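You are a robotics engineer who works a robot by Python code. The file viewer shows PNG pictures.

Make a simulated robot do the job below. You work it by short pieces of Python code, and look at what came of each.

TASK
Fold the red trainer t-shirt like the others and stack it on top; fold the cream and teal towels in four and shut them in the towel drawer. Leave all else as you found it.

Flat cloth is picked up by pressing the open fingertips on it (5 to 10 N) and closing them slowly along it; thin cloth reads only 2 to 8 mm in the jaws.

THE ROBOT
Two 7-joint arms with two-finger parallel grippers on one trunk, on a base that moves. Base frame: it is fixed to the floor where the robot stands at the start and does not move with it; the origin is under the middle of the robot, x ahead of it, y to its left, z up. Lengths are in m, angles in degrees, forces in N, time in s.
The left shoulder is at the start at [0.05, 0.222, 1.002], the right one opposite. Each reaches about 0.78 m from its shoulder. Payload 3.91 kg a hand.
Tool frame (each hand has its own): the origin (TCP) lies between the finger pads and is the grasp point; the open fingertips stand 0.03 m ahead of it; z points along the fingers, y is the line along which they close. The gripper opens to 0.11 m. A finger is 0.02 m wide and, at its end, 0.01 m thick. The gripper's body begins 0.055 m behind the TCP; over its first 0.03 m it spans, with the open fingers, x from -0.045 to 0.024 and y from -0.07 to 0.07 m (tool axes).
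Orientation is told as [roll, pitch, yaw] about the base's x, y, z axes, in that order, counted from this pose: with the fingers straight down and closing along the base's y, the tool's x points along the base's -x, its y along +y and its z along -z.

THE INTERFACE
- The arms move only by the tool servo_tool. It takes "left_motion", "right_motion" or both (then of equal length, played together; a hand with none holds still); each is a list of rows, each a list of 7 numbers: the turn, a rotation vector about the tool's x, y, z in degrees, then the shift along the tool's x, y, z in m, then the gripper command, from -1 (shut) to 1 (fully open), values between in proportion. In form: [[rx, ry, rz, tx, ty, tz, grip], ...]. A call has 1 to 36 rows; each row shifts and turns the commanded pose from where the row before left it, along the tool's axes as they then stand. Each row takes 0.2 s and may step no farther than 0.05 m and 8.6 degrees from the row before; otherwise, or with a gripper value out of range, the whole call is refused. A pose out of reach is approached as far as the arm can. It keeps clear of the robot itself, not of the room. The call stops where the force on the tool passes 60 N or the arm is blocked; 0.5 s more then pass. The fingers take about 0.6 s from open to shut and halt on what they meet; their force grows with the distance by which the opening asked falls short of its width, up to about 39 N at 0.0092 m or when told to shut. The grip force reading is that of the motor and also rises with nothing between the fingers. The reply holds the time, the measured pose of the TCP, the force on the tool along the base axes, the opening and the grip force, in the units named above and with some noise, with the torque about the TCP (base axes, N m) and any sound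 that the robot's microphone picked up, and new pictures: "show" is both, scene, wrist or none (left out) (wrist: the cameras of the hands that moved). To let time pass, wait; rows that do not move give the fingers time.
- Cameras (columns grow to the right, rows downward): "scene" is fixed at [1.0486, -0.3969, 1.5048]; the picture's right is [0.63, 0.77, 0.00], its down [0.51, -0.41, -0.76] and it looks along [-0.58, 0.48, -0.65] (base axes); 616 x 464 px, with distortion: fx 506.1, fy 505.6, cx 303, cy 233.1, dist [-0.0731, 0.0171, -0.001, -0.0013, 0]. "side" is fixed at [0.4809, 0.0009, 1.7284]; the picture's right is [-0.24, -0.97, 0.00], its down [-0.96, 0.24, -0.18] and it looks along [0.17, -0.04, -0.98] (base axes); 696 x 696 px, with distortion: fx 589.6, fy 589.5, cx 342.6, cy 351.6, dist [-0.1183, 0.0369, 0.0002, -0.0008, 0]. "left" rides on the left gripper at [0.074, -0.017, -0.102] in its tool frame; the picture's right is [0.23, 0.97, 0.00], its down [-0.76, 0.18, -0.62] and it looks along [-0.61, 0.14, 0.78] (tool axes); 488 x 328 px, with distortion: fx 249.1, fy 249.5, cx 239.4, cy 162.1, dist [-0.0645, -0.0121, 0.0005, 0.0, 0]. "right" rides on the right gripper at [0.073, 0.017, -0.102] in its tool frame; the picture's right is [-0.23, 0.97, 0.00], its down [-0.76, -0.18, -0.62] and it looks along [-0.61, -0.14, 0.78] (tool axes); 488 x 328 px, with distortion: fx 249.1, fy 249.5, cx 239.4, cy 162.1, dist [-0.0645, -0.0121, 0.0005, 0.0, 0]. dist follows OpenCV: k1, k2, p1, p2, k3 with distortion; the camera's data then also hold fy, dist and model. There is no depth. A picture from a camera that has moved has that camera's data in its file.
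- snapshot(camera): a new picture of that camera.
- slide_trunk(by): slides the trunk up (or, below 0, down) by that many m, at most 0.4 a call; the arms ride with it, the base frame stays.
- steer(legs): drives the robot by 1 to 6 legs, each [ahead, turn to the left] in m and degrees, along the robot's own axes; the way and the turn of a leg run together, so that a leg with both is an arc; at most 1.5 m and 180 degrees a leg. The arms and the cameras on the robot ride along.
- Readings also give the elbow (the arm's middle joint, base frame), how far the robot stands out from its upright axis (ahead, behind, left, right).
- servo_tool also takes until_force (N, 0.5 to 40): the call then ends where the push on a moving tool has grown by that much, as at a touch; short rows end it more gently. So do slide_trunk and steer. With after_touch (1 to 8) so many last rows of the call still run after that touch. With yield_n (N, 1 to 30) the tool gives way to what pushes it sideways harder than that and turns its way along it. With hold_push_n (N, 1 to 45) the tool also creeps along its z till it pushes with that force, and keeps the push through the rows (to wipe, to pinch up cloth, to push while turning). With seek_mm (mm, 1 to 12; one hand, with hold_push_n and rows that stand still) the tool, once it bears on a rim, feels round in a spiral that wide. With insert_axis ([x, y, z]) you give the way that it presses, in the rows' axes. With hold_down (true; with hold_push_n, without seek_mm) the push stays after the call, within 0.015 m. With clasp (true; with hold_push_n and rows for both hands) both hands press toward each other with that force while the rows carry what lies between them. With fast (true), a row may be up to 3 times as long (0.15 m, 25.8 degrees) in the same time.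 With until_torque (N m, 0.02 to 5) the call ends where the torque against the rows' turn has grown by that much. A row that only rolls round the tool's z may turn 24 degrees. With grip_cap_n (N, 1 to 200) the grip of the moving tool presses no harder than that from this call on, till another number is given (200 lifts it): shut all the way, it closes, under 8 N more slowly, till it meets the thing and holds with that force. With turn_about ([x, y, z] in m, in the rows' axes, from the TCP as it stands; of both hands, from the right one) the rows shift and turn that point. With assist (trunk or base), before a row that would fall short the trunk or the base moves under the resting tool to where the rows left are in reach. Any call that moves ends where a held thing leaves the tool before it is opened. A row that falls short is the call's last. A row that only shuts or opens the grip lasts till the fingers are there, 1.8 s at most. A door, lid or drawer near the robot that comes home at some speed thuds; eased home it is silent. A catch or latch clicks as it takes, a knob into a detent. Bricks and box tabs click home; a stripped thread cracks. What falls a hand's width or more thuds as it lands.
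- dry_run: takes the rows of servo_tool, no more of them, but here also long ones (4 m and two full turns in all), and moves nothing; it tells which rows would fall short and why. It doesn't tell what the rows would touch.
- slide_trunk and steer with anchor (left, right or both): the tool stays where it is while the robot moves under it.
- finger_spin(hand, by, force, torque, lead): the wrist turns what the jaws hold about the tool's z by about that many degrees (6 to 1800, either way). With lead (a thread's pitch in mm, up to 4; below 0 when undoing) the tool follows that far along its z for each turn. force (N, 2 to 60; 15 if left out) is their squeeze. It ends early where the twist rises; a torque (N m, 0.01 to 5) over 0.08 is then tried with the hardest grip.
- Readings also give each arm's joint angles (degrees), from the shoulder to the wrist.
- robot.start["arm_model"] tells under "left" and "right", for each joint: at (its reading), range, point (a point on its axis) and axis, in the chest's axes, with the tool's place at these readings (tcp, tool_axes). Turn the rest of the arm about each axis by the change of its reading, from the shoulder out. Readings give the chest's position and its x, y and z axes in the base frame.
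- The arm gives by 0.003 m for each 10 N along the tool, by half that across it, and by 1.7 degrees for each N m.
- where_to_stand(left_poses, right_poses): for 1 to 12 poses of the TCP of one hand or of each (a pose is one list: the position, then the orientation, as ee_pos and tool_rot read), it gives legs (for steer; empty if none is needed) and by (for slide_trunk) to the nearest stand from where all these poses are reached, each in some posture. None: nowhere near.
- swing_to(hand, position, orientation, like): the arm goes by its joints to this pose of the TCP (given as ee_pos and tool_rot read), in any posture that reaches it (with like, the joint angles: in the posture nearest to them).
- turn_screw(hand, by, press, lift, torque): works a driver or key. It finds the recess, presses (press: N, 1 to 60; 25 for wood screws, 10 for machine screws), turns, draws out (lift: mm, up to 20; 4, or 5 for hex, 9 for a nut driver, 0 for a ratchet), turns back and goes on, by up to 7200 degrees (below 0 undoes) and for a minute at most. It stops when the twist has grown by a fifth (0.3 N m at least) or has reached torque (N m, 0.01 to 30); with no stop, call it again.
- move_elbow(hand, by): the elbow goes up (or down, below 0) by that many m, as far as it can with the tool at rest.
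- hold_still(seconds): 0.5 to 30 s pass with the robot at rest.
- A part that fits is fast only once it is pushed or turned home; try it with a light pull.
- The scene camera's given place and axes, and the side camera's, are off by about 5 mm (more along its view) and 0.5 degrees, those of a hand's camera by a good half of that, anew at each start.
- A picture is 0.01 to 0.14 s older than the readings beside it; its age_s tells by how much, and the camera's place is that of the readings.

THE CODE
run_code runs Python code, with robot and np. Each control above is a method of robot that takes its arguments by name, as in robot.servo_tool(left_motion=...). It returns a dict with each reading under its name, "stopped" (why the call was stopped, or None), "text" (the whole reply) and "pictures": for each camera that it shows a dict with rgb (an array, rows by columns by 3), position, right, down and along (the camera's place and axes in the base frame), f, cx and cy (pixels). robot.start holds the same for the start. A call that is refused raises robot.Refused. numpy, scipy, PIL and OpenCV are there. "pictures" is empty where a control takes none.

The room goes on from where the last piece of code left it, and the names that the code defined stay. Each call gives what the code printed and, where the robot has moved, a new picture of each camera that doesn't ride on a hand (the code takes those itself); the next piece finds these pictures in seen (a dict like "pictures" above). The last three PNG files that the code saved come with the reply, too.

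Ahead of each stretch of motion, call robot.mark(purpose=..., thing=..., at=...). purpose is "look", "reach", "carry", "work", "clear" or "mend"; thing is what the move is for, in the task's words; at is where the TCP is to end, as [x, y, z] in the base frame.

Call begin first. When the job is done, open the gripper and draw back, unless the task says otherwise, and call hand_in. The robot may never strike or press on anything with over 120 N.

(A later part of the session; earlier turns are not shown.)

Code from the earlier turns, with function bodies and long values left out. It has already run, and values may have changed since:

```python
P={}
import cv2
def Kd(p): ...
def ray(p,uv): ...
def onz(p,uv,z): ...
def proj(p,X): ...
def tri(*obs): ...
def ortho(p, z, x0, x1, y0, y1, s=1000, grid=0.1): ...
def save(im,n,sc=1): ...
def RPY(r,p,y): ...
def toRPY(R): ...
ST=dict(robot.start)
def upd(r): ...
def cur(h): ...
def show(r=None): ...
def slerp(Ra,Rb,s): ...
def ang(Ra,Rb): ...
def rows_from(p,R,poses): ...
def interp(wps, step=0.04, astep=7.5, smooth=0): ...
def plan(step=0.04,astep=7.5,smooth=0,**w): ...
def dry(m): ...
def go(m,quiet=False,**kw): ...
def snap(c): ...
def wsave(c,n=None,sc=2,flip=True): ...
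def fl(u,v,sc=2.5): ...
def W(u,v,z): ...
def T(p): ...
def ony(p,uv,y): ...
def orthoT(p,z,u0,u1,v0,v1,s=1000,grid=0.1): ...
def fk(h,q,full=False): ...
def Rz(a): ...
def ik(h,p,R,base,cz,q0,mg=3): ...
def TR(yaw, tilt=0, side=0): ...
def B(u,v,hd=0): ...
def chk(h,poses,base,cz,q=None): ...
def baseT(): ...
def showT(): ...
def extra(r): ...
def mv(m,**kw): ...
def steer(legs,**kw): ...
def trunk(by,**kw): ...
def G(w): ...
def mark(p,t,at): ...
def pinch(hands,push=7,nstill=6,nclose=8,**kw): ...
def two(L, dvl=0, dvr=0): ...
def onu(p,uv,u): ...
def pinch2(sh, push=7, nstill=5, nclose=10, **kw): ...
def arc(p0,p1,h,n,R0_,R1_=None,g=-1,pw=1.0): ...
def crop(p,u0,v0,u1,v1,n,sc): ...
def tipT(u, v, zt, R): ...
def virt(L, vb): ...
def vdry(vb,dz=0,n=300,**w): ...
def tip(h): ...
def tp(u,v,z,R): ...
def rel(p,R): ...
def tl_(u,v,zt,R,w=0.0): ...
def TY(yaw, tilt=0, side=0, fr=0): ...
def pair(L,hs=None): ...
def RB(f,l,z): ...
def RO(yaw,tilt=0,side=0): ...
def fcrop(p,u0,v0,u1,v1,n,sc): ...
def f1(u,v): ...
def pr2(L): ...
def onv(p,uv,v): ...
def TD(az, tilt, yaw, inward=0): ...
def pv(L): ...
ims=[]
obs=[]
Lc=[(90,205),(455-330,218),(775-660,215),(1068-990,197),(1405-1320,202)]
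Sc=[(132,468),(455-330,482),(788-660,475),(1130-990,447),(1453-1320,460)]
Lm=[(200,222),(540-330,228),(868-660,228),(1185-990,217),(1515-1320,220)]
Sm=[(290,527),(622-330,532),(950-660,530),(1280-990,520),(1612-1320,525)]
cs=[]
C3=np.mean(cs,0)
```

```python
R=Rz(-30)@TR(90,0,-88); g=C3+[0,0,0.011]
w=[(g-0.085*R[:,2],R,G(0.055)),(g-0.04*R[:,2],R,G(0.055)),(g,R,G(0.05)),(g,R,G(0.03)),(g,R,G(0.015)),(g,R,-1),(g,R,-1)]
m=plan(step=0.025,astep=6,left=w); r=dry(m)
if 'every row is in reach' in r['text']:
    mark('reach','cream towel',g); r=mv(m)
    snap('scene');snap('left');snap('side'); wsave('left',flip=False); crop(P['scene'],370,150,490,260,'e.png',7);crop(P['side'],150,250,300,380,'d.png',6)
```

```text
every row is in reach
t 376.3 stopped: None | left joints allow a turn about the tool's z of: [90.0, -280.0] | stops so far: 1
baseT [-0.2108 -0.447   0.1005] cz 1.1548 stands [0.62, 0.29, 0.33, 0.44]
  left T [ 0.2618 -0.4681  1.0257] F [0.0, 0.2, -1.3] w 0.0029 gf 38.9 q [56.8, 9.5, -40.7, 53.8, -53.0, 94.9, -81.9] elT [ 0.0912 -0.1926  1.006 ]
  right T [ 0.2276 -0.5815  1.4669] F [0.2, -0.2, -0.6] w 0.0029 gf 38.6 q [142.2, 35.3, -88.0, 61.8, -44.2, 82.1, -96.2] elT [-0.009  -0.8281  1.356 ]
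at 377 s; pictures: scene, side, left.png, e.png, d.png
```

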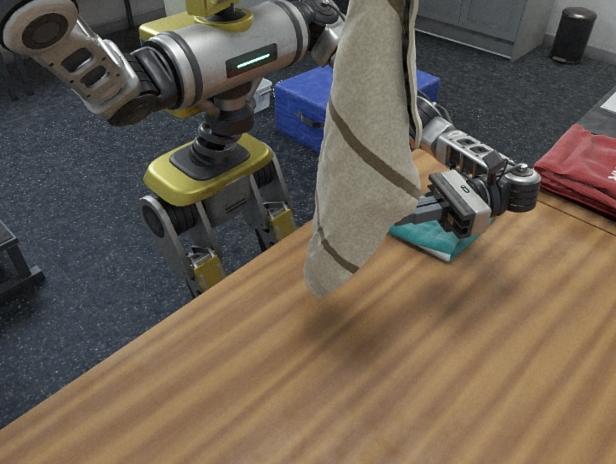

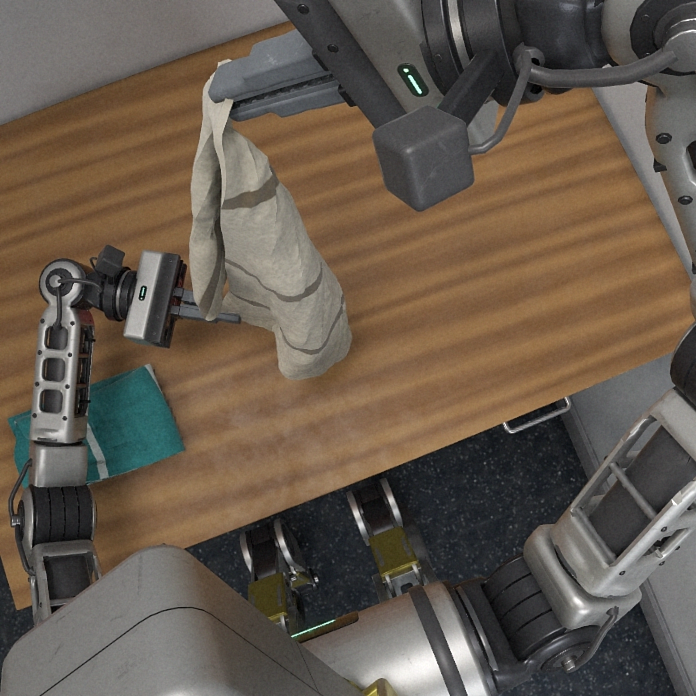

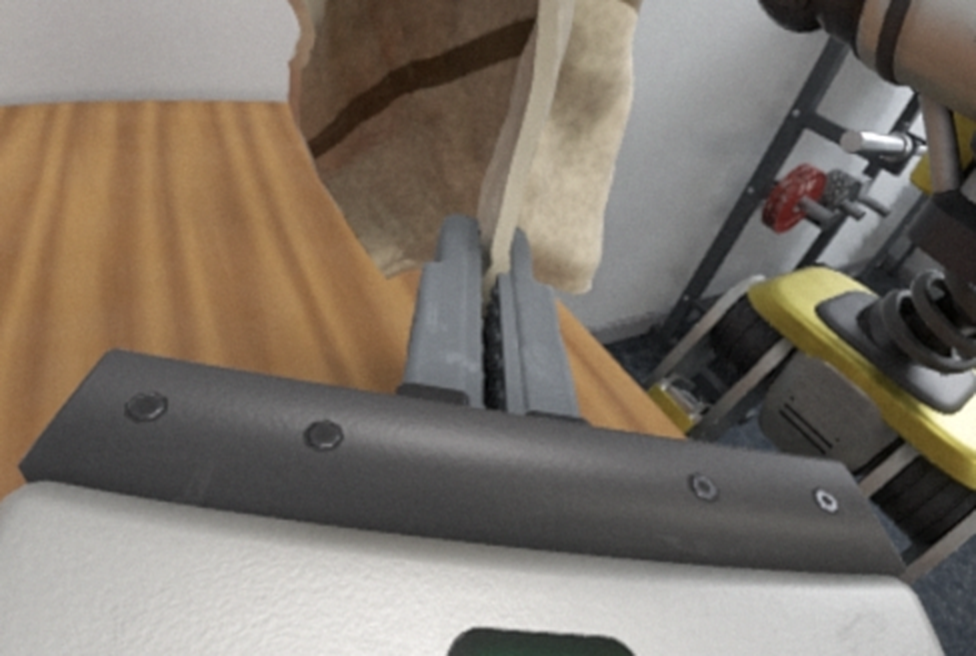

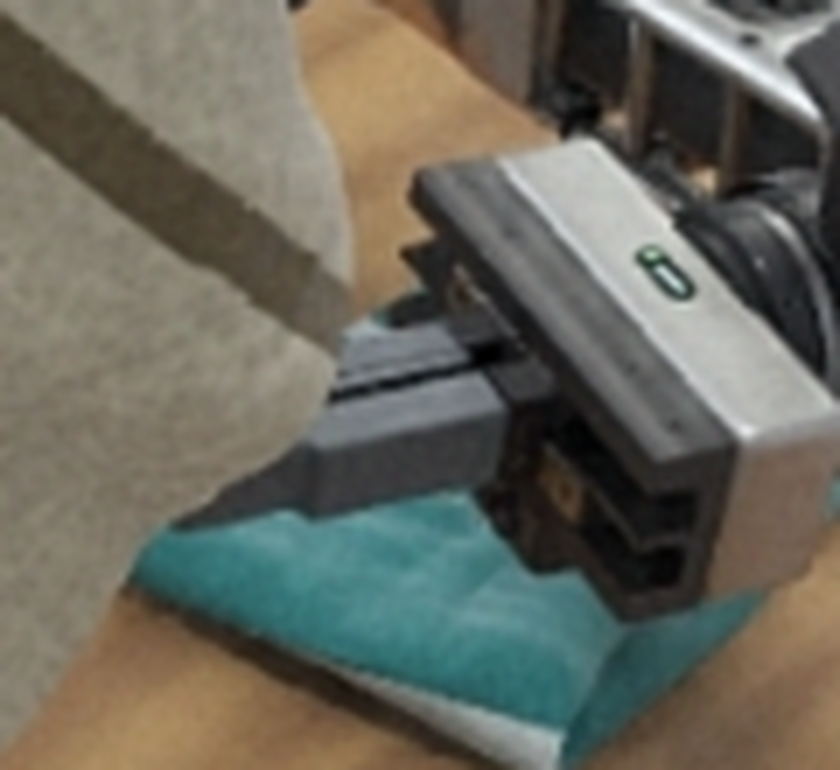

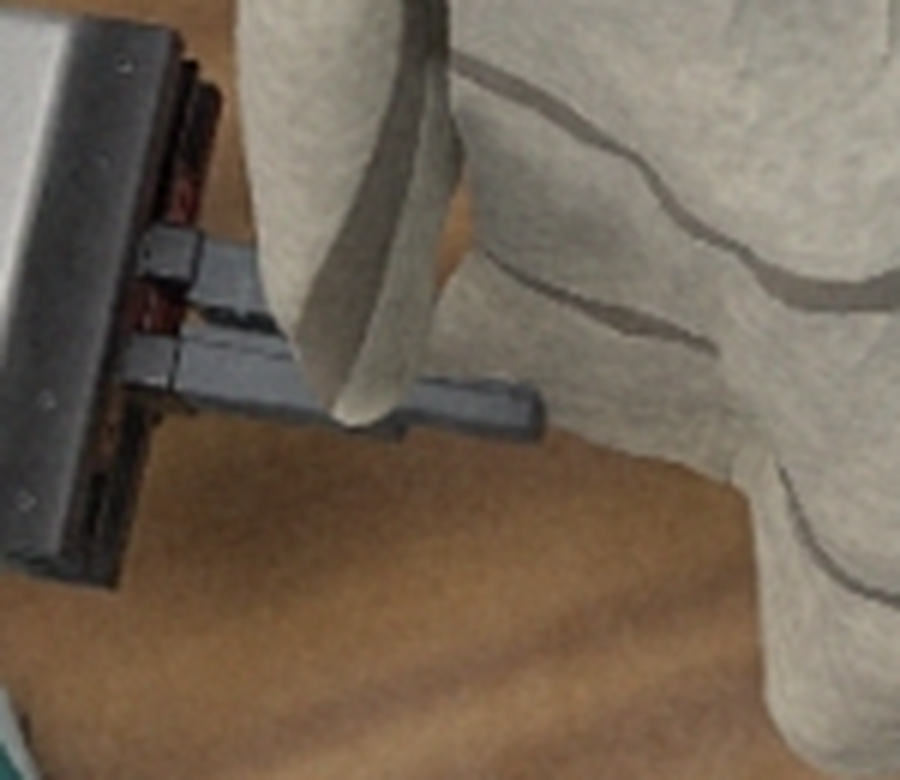

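```python
print(T(tip('left')),T(tip('right')), np.linalg.norm(tip('left')-tip('right')))
vc=-0.62
Rr0=cur('right')[1]; Rl0=cur('left')[1]
end=pv([(0.14,vc,1.18,0.42,28,25,-90)])
Lw=[(0.24,-0.46,1.07),(0.22,-0.43,1.15),(0.18,-0.41,1.18)]
Rw=[(0.24,-0.64,1.445),(0.23,-0.73,1.425),(0.19,-0.80,1.31)]
for a,b in zip(Lw,Rw): print(np.linalg.norm(np.array(a)-b))
Rls=[slerp(Rl0,end['left'][0][1],s) for s in (0.25,0.5,0.78)]; Rrs=[slerp(Rr0,end['right'][0][1],s) for s in (0.2,0.45,0.72)]
w1=dict(left=[(tp(*a,R),R) for a,R in zip(Lw,Rls)]+end['left'],right=[(tp(*a,R),R) for a,R in zip(Rw,Rrs)]+end['right'])
lay=pv([(0.20,vc,1.09,0.42,20,15,-90),(0.36,vc,0.91,0.42,20,10,-90),(0.28,vc,0.95,0.42,25,10,-90),(0.14,vc,0.85,0.42,40,5,-90)])
r=dry(plan(step=0.1,astep=25,**{h:w1[h]+lay[h] for h in w1}))
m=plan(step=0.03,astep=6,smooth=2,**w1); print(len(m['left_motion'])); r2=dry(m)
if 'every row is in reach' in r['text'] and 'every row is in reach' in r2['text']:
    mark('work','cream towel',end['left'][0][0]); r=mv(m)
    snap('scene');snap('left');snap('right');snap('side'); save(P['scene']['rgb'],'scene.png',2); wsave('left'); wsave('right')
```

```text
[ 0.2468 -0.4941  1.0246] [ 0.2403 -0.56    1.4503] 0.43076818278119167
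0.4159627387158614
0.4070933553866976
0.4112177038990419
every row is in reach
18
every row is in reach
t 381.6 stopped: None | left joints allow a turn about the tool's z of: [180.0, -160.0] | right joints allow a turn about the tool's z of: [230.0, -110.0] | stops so far: 1
baseT [-0.2108 -0.447   0.1005] cz 1.1548 stands [0.37, 0.29, 0.44, 0.58]
  left T [ 0.1271 -0.3985  1.2041] F [0.2, -1.1, 0.0] w 0.0029 gf 39.1 q [101.0, 33.0, -53.1, 125.6, -87.4, 98.3, 10.2] elT [ 0.087  -0.0792  1.216 ]
  right T [ 0.1248 -0.8411  1.2036] F [0.1, 0.6, 0.1] w 0.0029 gf 39.2 q [142.5, 93.5, -97.0, 109.4, -65.1, 97.8, -57.2] elT [-0.1615 -0.9706  1.154 ]
at 382 s; pictures: scene, side, scene.png, left.png, right.png
```

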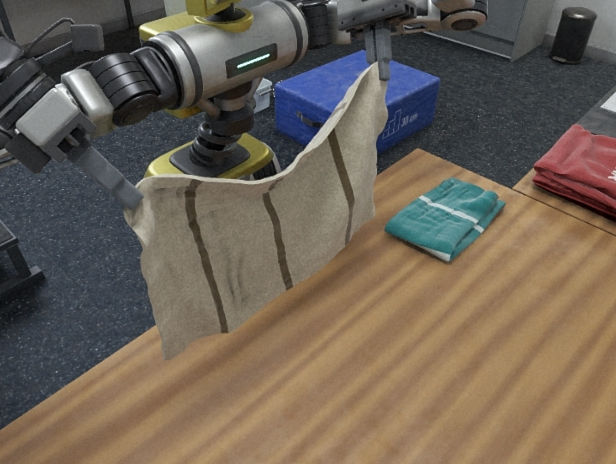

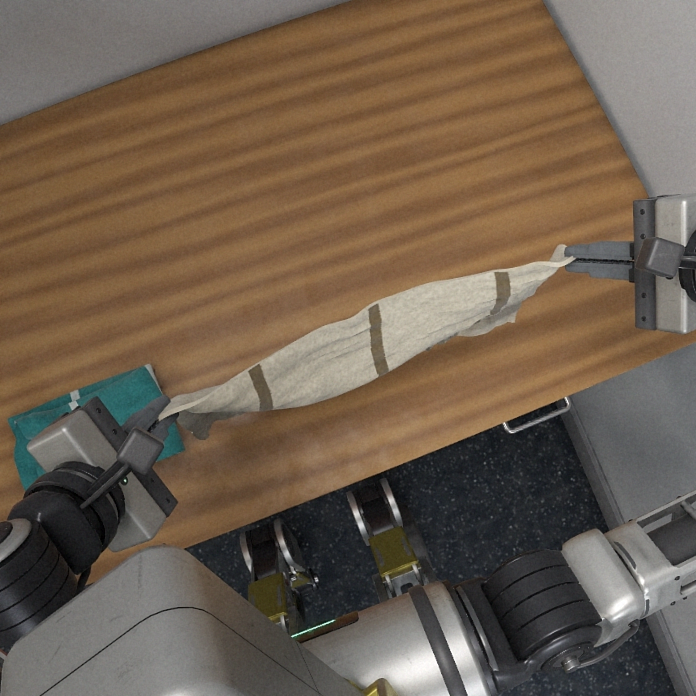

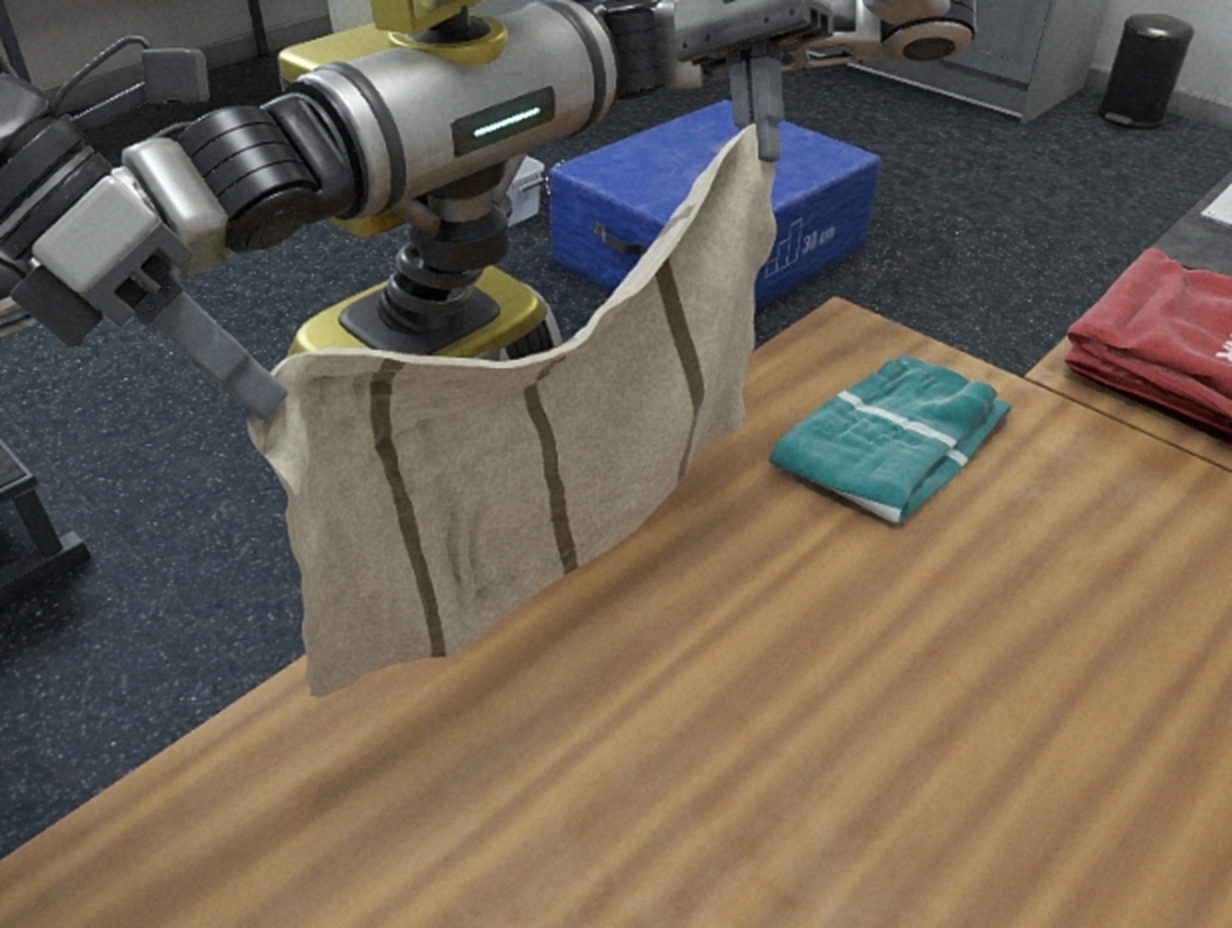

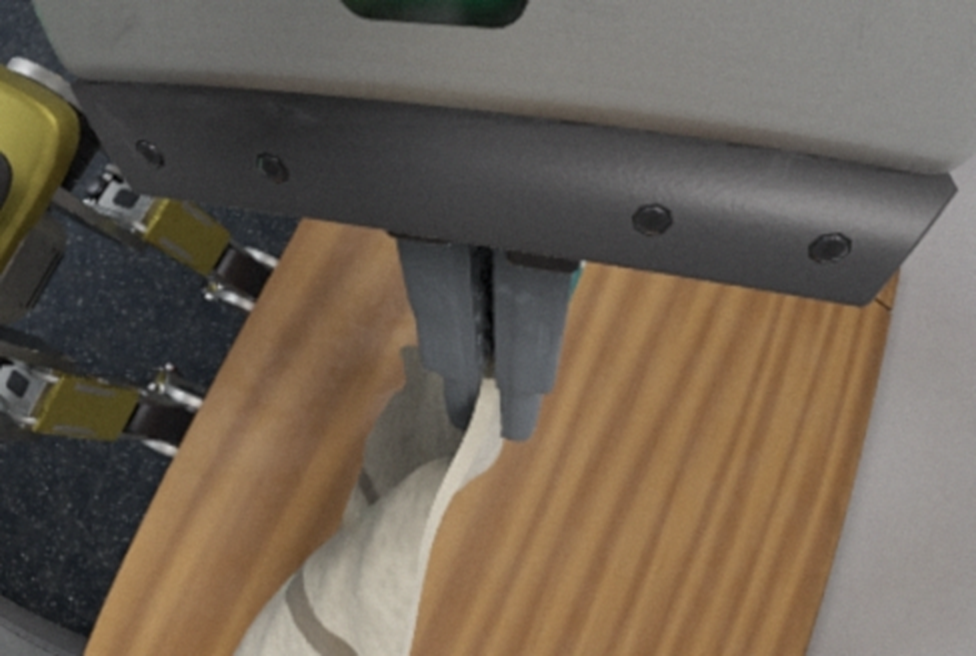

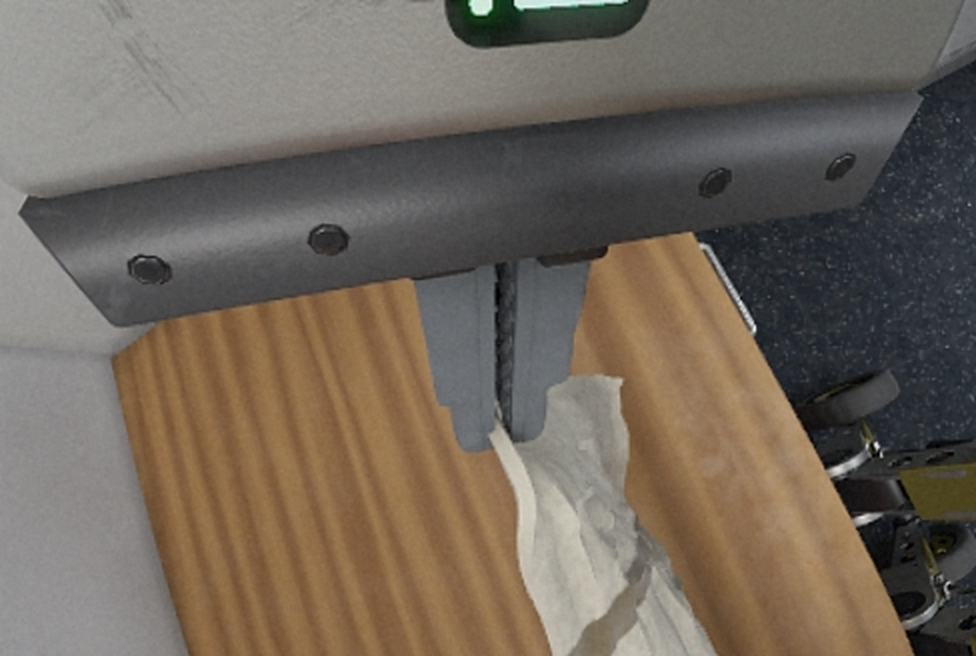

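```python
a=snap('scene');b=snap('side');c=snap('right');d=snap('left')
save(a['rgb'],'scene.png',2); save(b['rgb'][200:480,130:650],'side.png',2.4)
```

```text
at 386 s; pictures: scene.png, side.png
```

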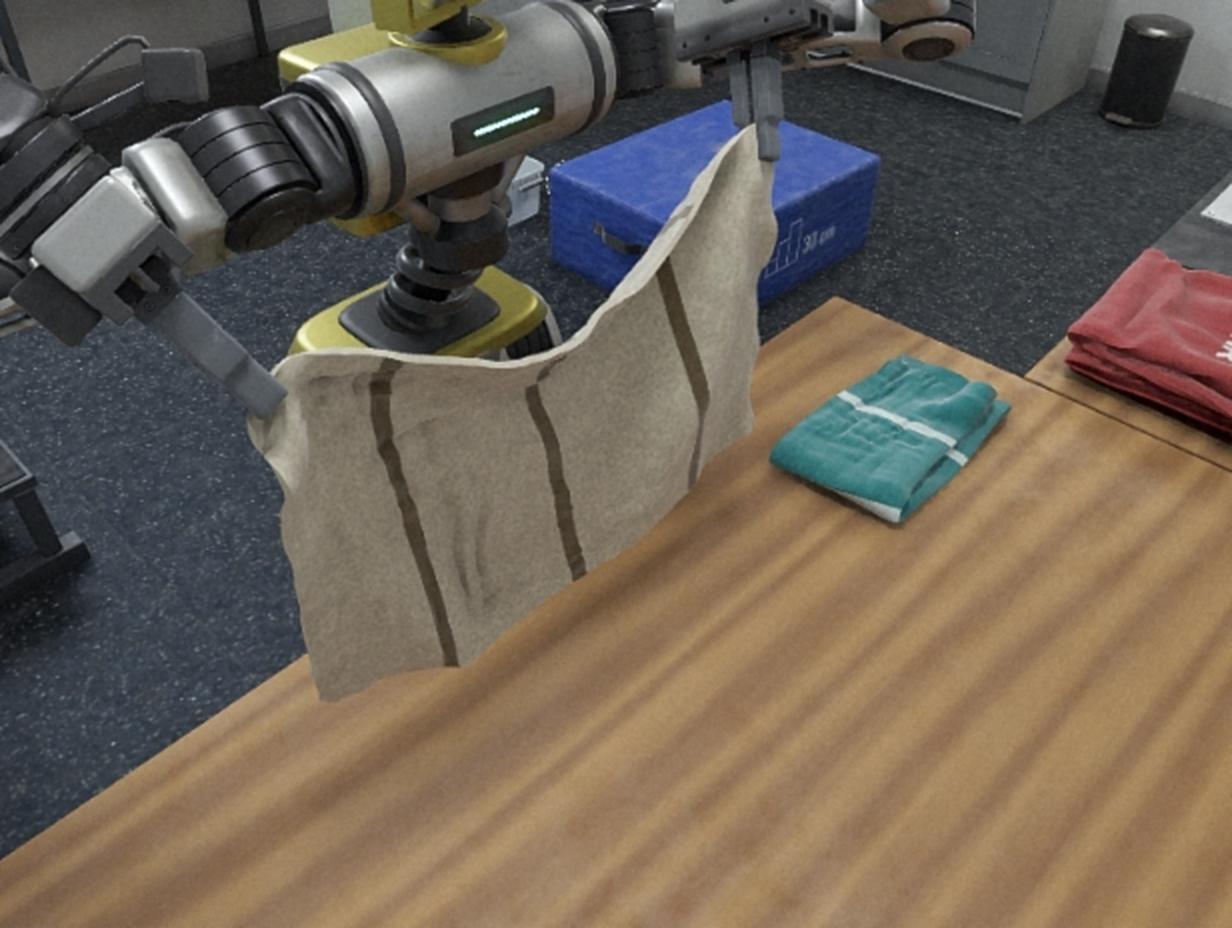

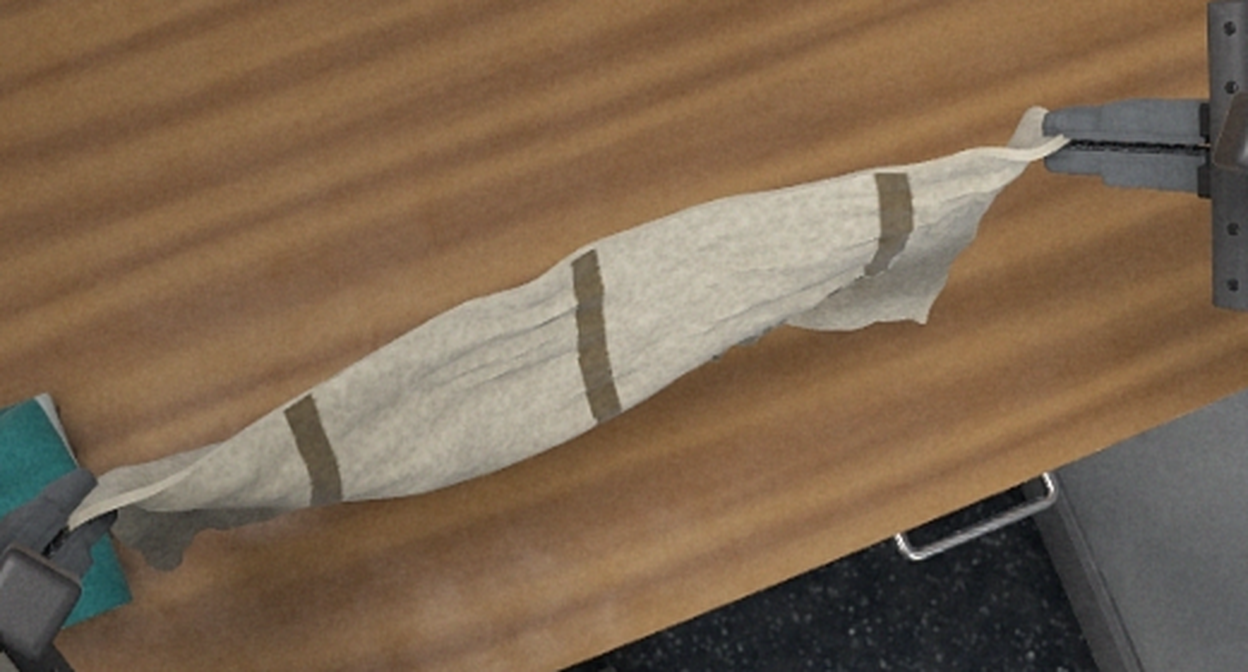

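```python
def t2(s,d): 
    X,e=tri((a,(s[0]/2,s[1]/2)),(b,(130+d[0]/2.4,200+d[1]/2.4))); print(T(X),e); return X
E=[t2((278,372),(1066,142)),t2((392,358),(890,174)),t2((556,358),(585,254)),t2((686,208),(300,402)),t2((752,127),(72,524))]
print(sum(np.linalg.norm(E[i+1]-E[i]) for i in range(4)), np.linalg.norm(E[0]-E[-1]))
c1=t2((322,698),(924,322)); c2=t2((752,428),(170,568)); print(np.linalg.norm(c1-c2))
```

```text
[ 0.1385 -0.8234  1.1984] [0.0014, 0.0014]
[ 0.1531 -0.7593  1.1815] [0.0015, 0.0015]
[ 0.1721 -0.6426  1.1329] [0.0084, 0.0084]
[ 0.1511 -0.5038  1.1801] [0.0009, 0.0009]
[ 0.1338 -0.4103  1.2066] [0.0, 0.0]
0.44249387790828204 0.41314900549105604
[ 0.1161 -0.8419  0.9127] [0.0002, 0.0002]
[ 0.141  -0.3745  0.9017] [0.0004, 0.0004]
0.468165330245336
at 386 s; pictures: none, as the robot has not moved
```

```python
L=[(0.135,vc,1.15,0.435,26,20,-90),(0.135,vc,1.125,0.443,23,16,-90),(0.15,vc,1.095,0.446,20,13,-90),(0.21,vc,1.05,0.448,20,10,-90),(0.28,vc,0.985,0.448,20,10,-90),(0.34,vc,0.91,0.448,20,8,-90)]
w=pv(L); m=plan(step=0.02,astep=8.3,smooth=1,**w); print(len(m['left_motion'])); r=dry(m)
if 'every row is in reach' in r['text']:
    mark('work','cream towel',w['left'][-1][0]); r=mv(m)
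    snap('scene');snap('side'); save(P['scene']['rgb'],'scene.png',2); save(orthoT(P['side'],0.825,0,0.5,-1.0,-0.25,s=1300),'o.png')
```

```text
20
every row is in reach
t 390.4 stopped: None | left joints allow a turn about the tool's z of: [150.0, -230.0] | right joints allow a turn about the tool's z of: [250.0, -90.0] | stops so far: 1
baseT [-0.2108 -0.447   0.1005] cz 1.1549 stands [0.58, 0.29, 0.39, 0.54]
  left T [ 0.3298 -0.3917  0.9378] F [-3.1, -1.0, -0.7] w 0.0029 gf 38.3 q [79.4, 24.5, -82.7, 86.9, -114.0, 76.2, -25.2] elT [ 0.1108 -0.1234  1.106 ]
  right T [ 0.3302 -0.8479  0.9381] F [1.0, -0.5, 0.0] w 0.0029 gf 38.7 q [105.6, 61.3, -120.9, 79.8, -76.8, 53.1, -74.4] elT [-0.0099 -0.9257  1.188 ]
at 391 s; pictures: scene, side, scene.png, o.png
```

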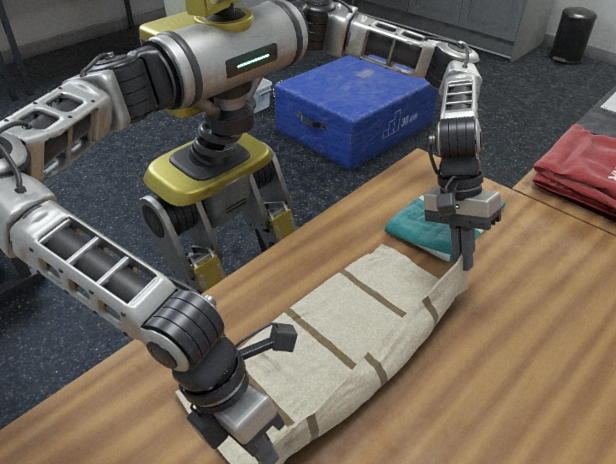

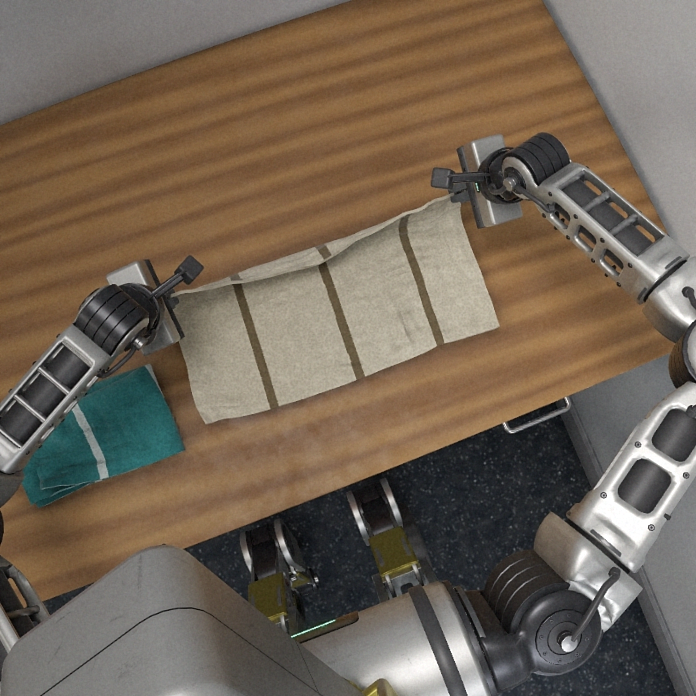

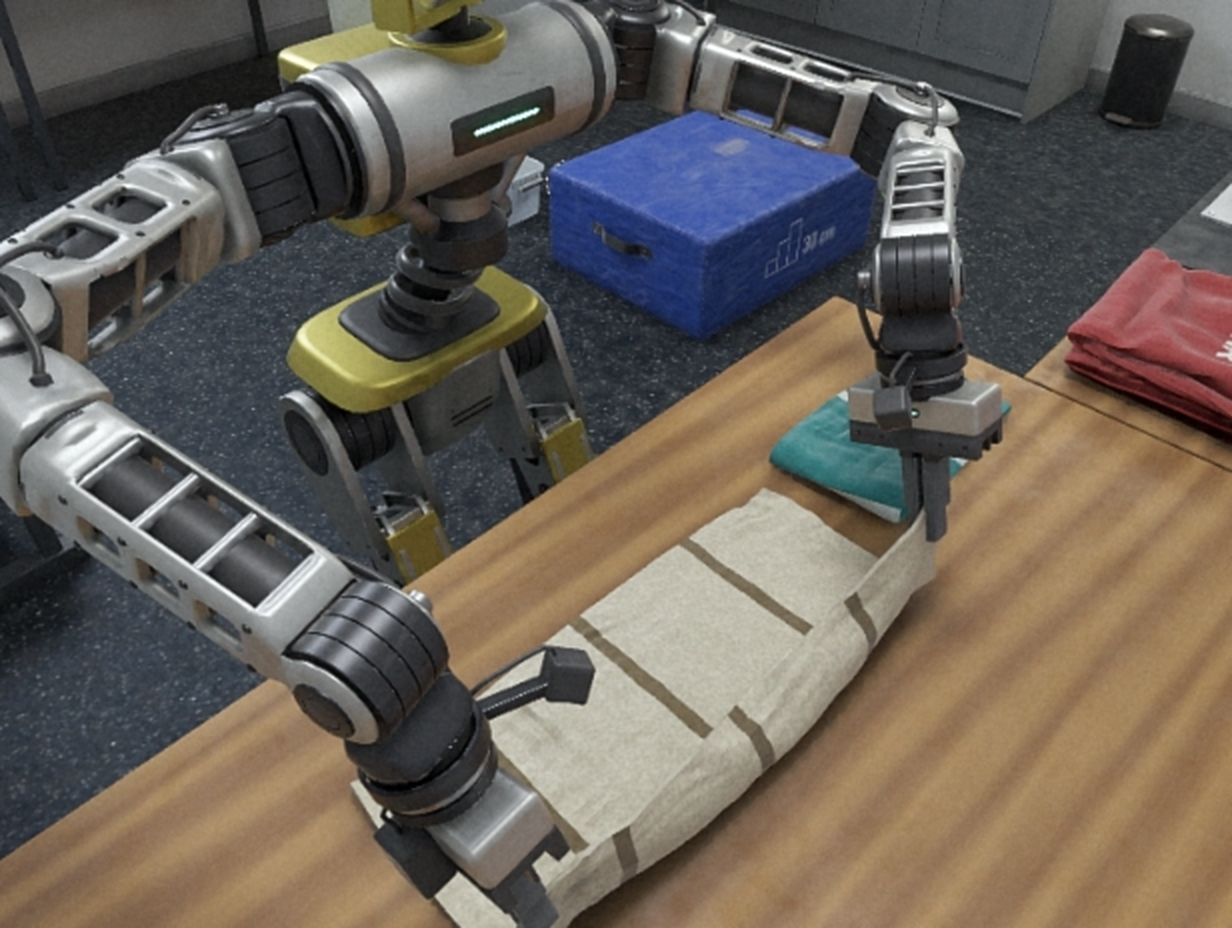

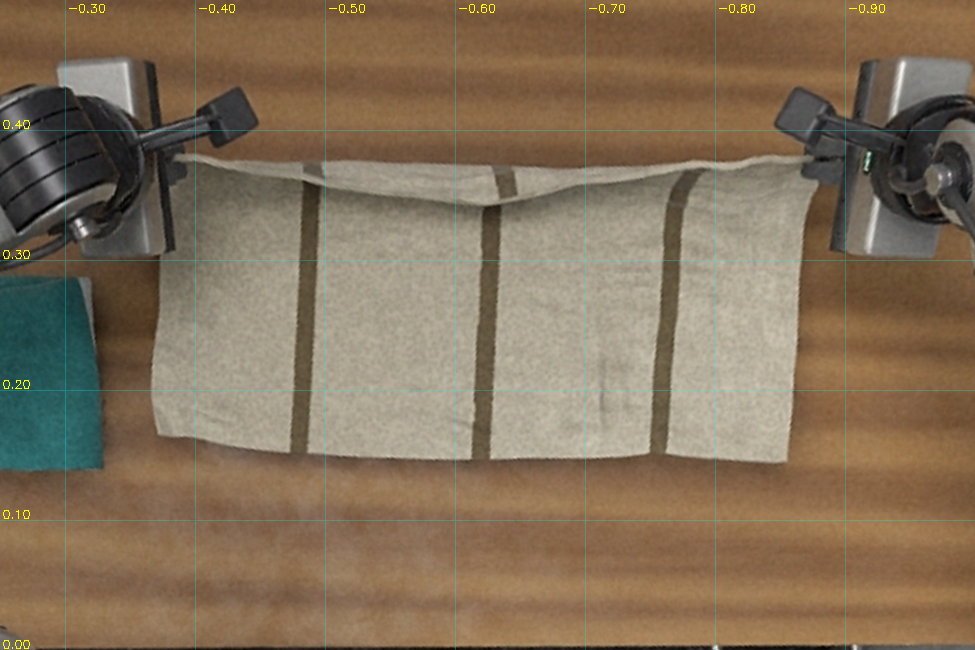

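```python
def pv2(L):
    # (uL,vL,uR,vR,z,tilt,inward[,g])
    l=[];r=[]
    for x in L:
        uL,vL,uR,vR,z,tl,inw=x[:7]
        A=TR(90,tl,-inw);Bq=TR(-90,tl,inw)
        l.append((tp(uL,vL,z,A),A,*x[7:])); r.append((tp(uR,vR,z,Bq),Bq,*x[7:]))
    return dict(left=l,right=r)
L=[(0.33,-0.389,0.32,-0.843,0.93,22,7),(0.295,-0.386,0.28,-0.841,0.94,25,6),(0.25,-0.384,0.23,-0.84,0.92,30,5),(0.21,-0.383,0.187,-0.839,0.88,36,4),(0.182,-0.383,0.157,-0.838,0.843,40,4)]
w=pv2(L); m=plan(step=0.02,astep=8,smooth=1,**w); print(len(m['left_motion']))
r=dry(m)
if 'every row is in reach' in r['text']:
    mark('work','cream towel',w['left'][-1][0])
    r=mv(m)
    snap('scene');snap('side');snap('right');snap('left'); wsave('left'); wsave('right'); save(orthoT(P['side'],0.828,0,0.5,-1.0,-0.25,s=1300),'o.png')
```

```text
15
every row is in reach
t 394.1 stopped: None | left joints allow a turn about the tool's z of: [230.0, -160.0] | right joints allow a turn about the tool's z of: [220.0, -150.0] | stops so far: 1
baseT [-0.2108 -0.447   0.1005] cz 1.1537 stands [0.4, 0.29, 0.43, 0.58]
  left T [ 0.1626 -0.3805  0.8658] F [-2.8, -2.9, 2.0] w 0.0029 gf 38.6 q [67.8, 32.2, -102.4, 129.3, -160.1, 89.4, 14.5] elT [ 0.0771 -0.086   1.051 ]
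  right T [ 0.1374 -0.8393  0.8669] F [1.3, 0.4, 0.6] w 0.0027 gf 38.8 q [96.2, 103.9, -128.4, 128.5, -142.3, 32.4, -38.5] elT [-0.2193 -0.9655  1.135 ]
at 394 s; pictures: scene, side, left.png, right.png, o.png
```

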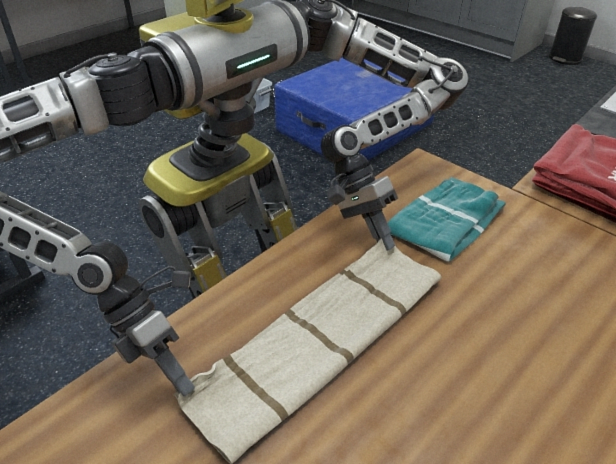

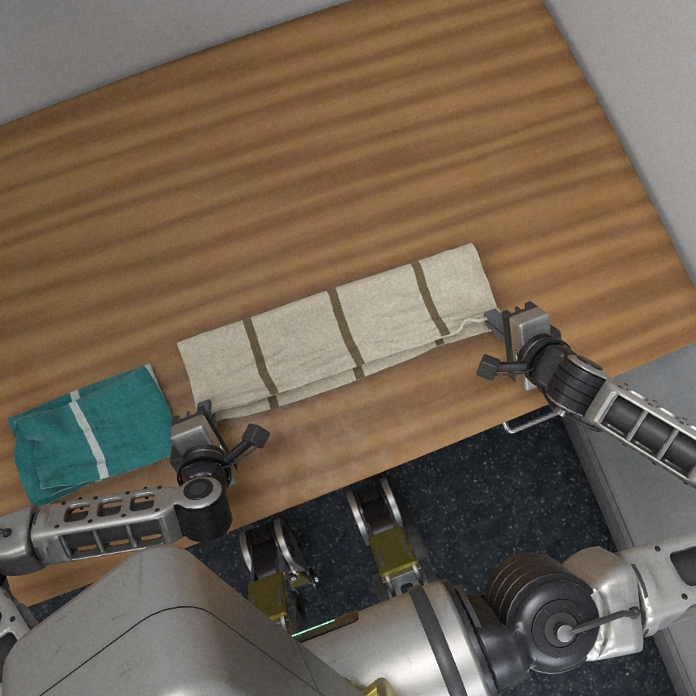

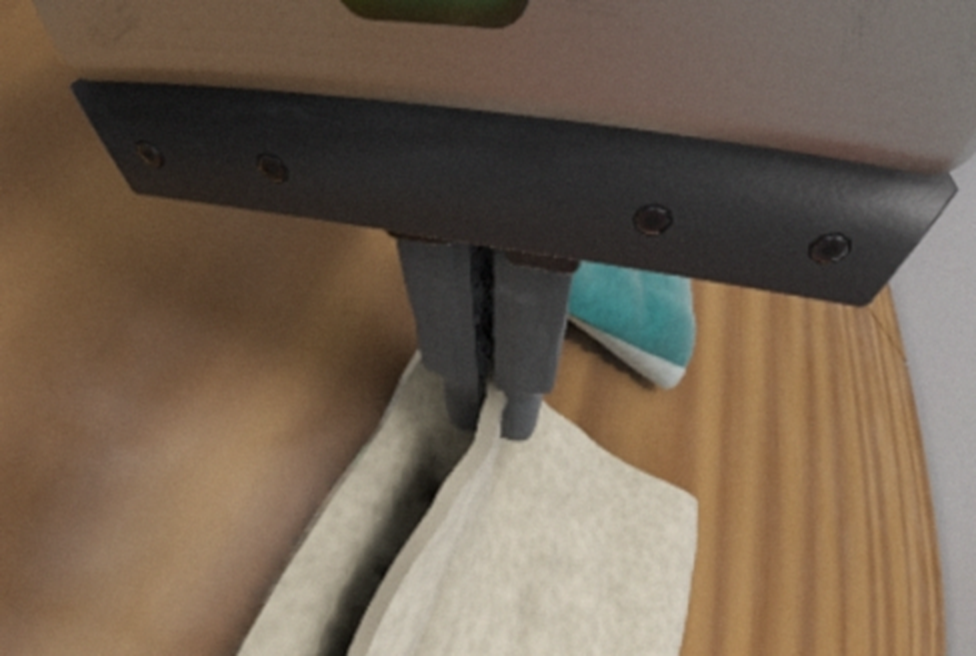

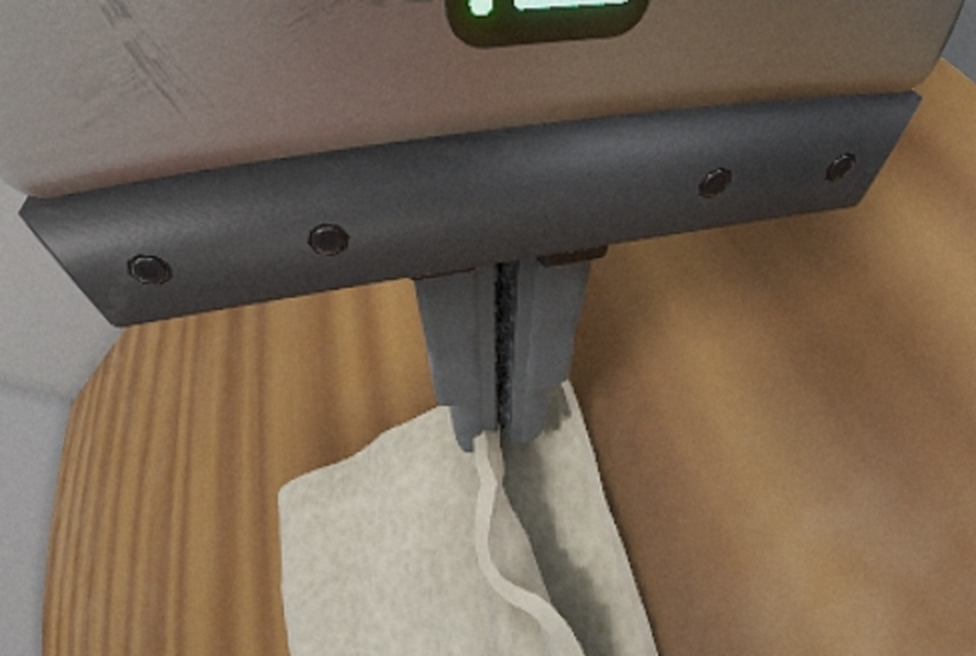

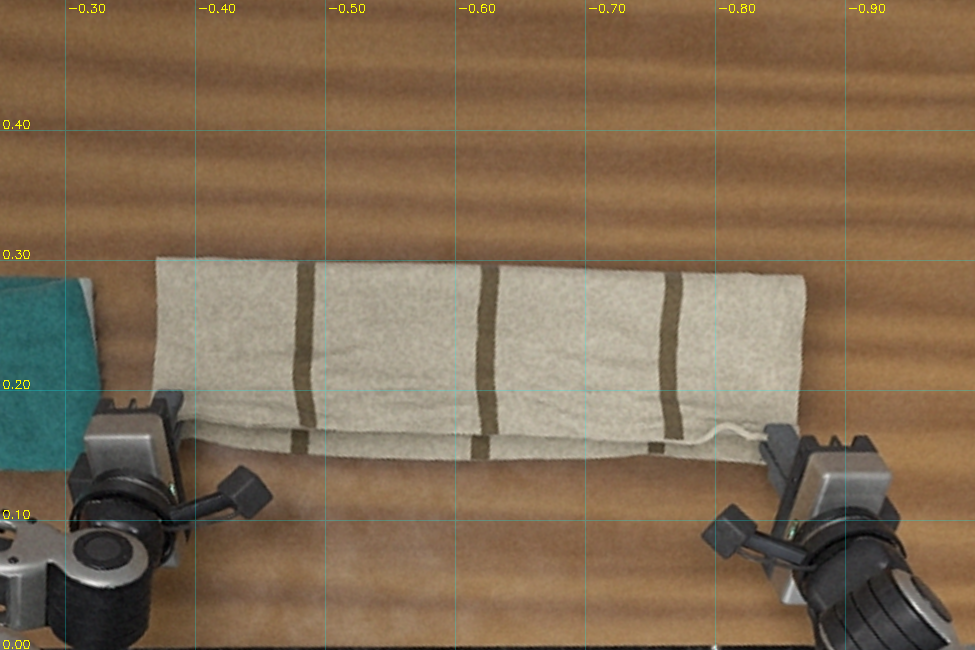

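```python
g=G(0.022)
w=pv2([(0.171,-0.383,0.148,-0.837,0.842,40,4,-1)])
mark('work','cream towel',w['left'][-1][0]); r=mv(plan(step=0.006,**w))
w=pv2([(0.171,-0.383,0.148,-0.837,0.849,40,4,g),(0.169,-0.383,0.146,-0.837,0.850,40,4,g),(0.135,-0.381,0.12,-0.84,0.858,38,4,g),(0.12,-0.38,0.11,-0.845,0.895,30,4,g)])
m=plan(step=0.02,**w); r=dry(m)
if 'every row is in reach' in r['text']:
    mark('clear','cream towel',w['left'][-1][0]); r=mv(m)
snap('scene');snap('side'); crop(P['scene'],160,220,460,464,'c.png',4); save(orthoT(P['side'],0.828,0,0.5,-1.0,-0.25,s=1300),'o.png')
```

```text
t 395.0 stopped: None | left joints allow a turn about the tool's z of: [240.0, -160.0] | right joints allow a turn about the tool's z of: [220.0, -150.0] | stops so far: 1
baseT [-0.2108 -0.447   0.1005] cz 1.1537 stands [0.39, 0.29, 0.42, 0.58]
  left T [ 0.1512 -0.3817  0.8649] F [-2.8, -2.5, 0.6] w 0.0029 gf 39.3 q [66.9, 31.6, -103.1, 130.9, -161.2, 91.3, 15.7] elT [ 0.0767 -0.089   1.046 ]
  right T [ 0.1287 -0.8395  0.8652] F [0.4, 1.5, -0.2] w 0.0027 gf 39.5 q [96.1, 105.7, -129.2, 129.8, -144.9, 32.5, -37.4] elT [-0.2281 -0.9634  1.134 ]
every row is in reach
t 396.7 stopped: None | left joints allow a turn about the tool's z of: [250.0, -180.0] | right joints allow a turn about the tool's z of: [250.0, -120.0] | stops so far: 1
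baseT [-0.2108 -0.447   0.1005] cz 1.1542 stands [0.37, 0.29, 0.42, 0.57]
  left T [ 0.1057 -0.3781  0.9217] F [-3.3, -0.2, 0.2] w 0.0219 gf 0.0 q [74.1, 31.6, -94.6, 140.9, -138.1, 98.5, 18.1] elT [ 0.0888 -0.0895  1.08  ]
  right T [ 0.0947 -0.8462  0.9203] F [1.5, 0.3, -0.2] w 0.0217 gf 0.1 q [87.8, 112.9, -105.6, 135.8, -113.5, 49.0, -59.8] elT [-0.2632 -0.954   1.153 ]
at 397 s; pictures: scene, side, c.png, o.png
```

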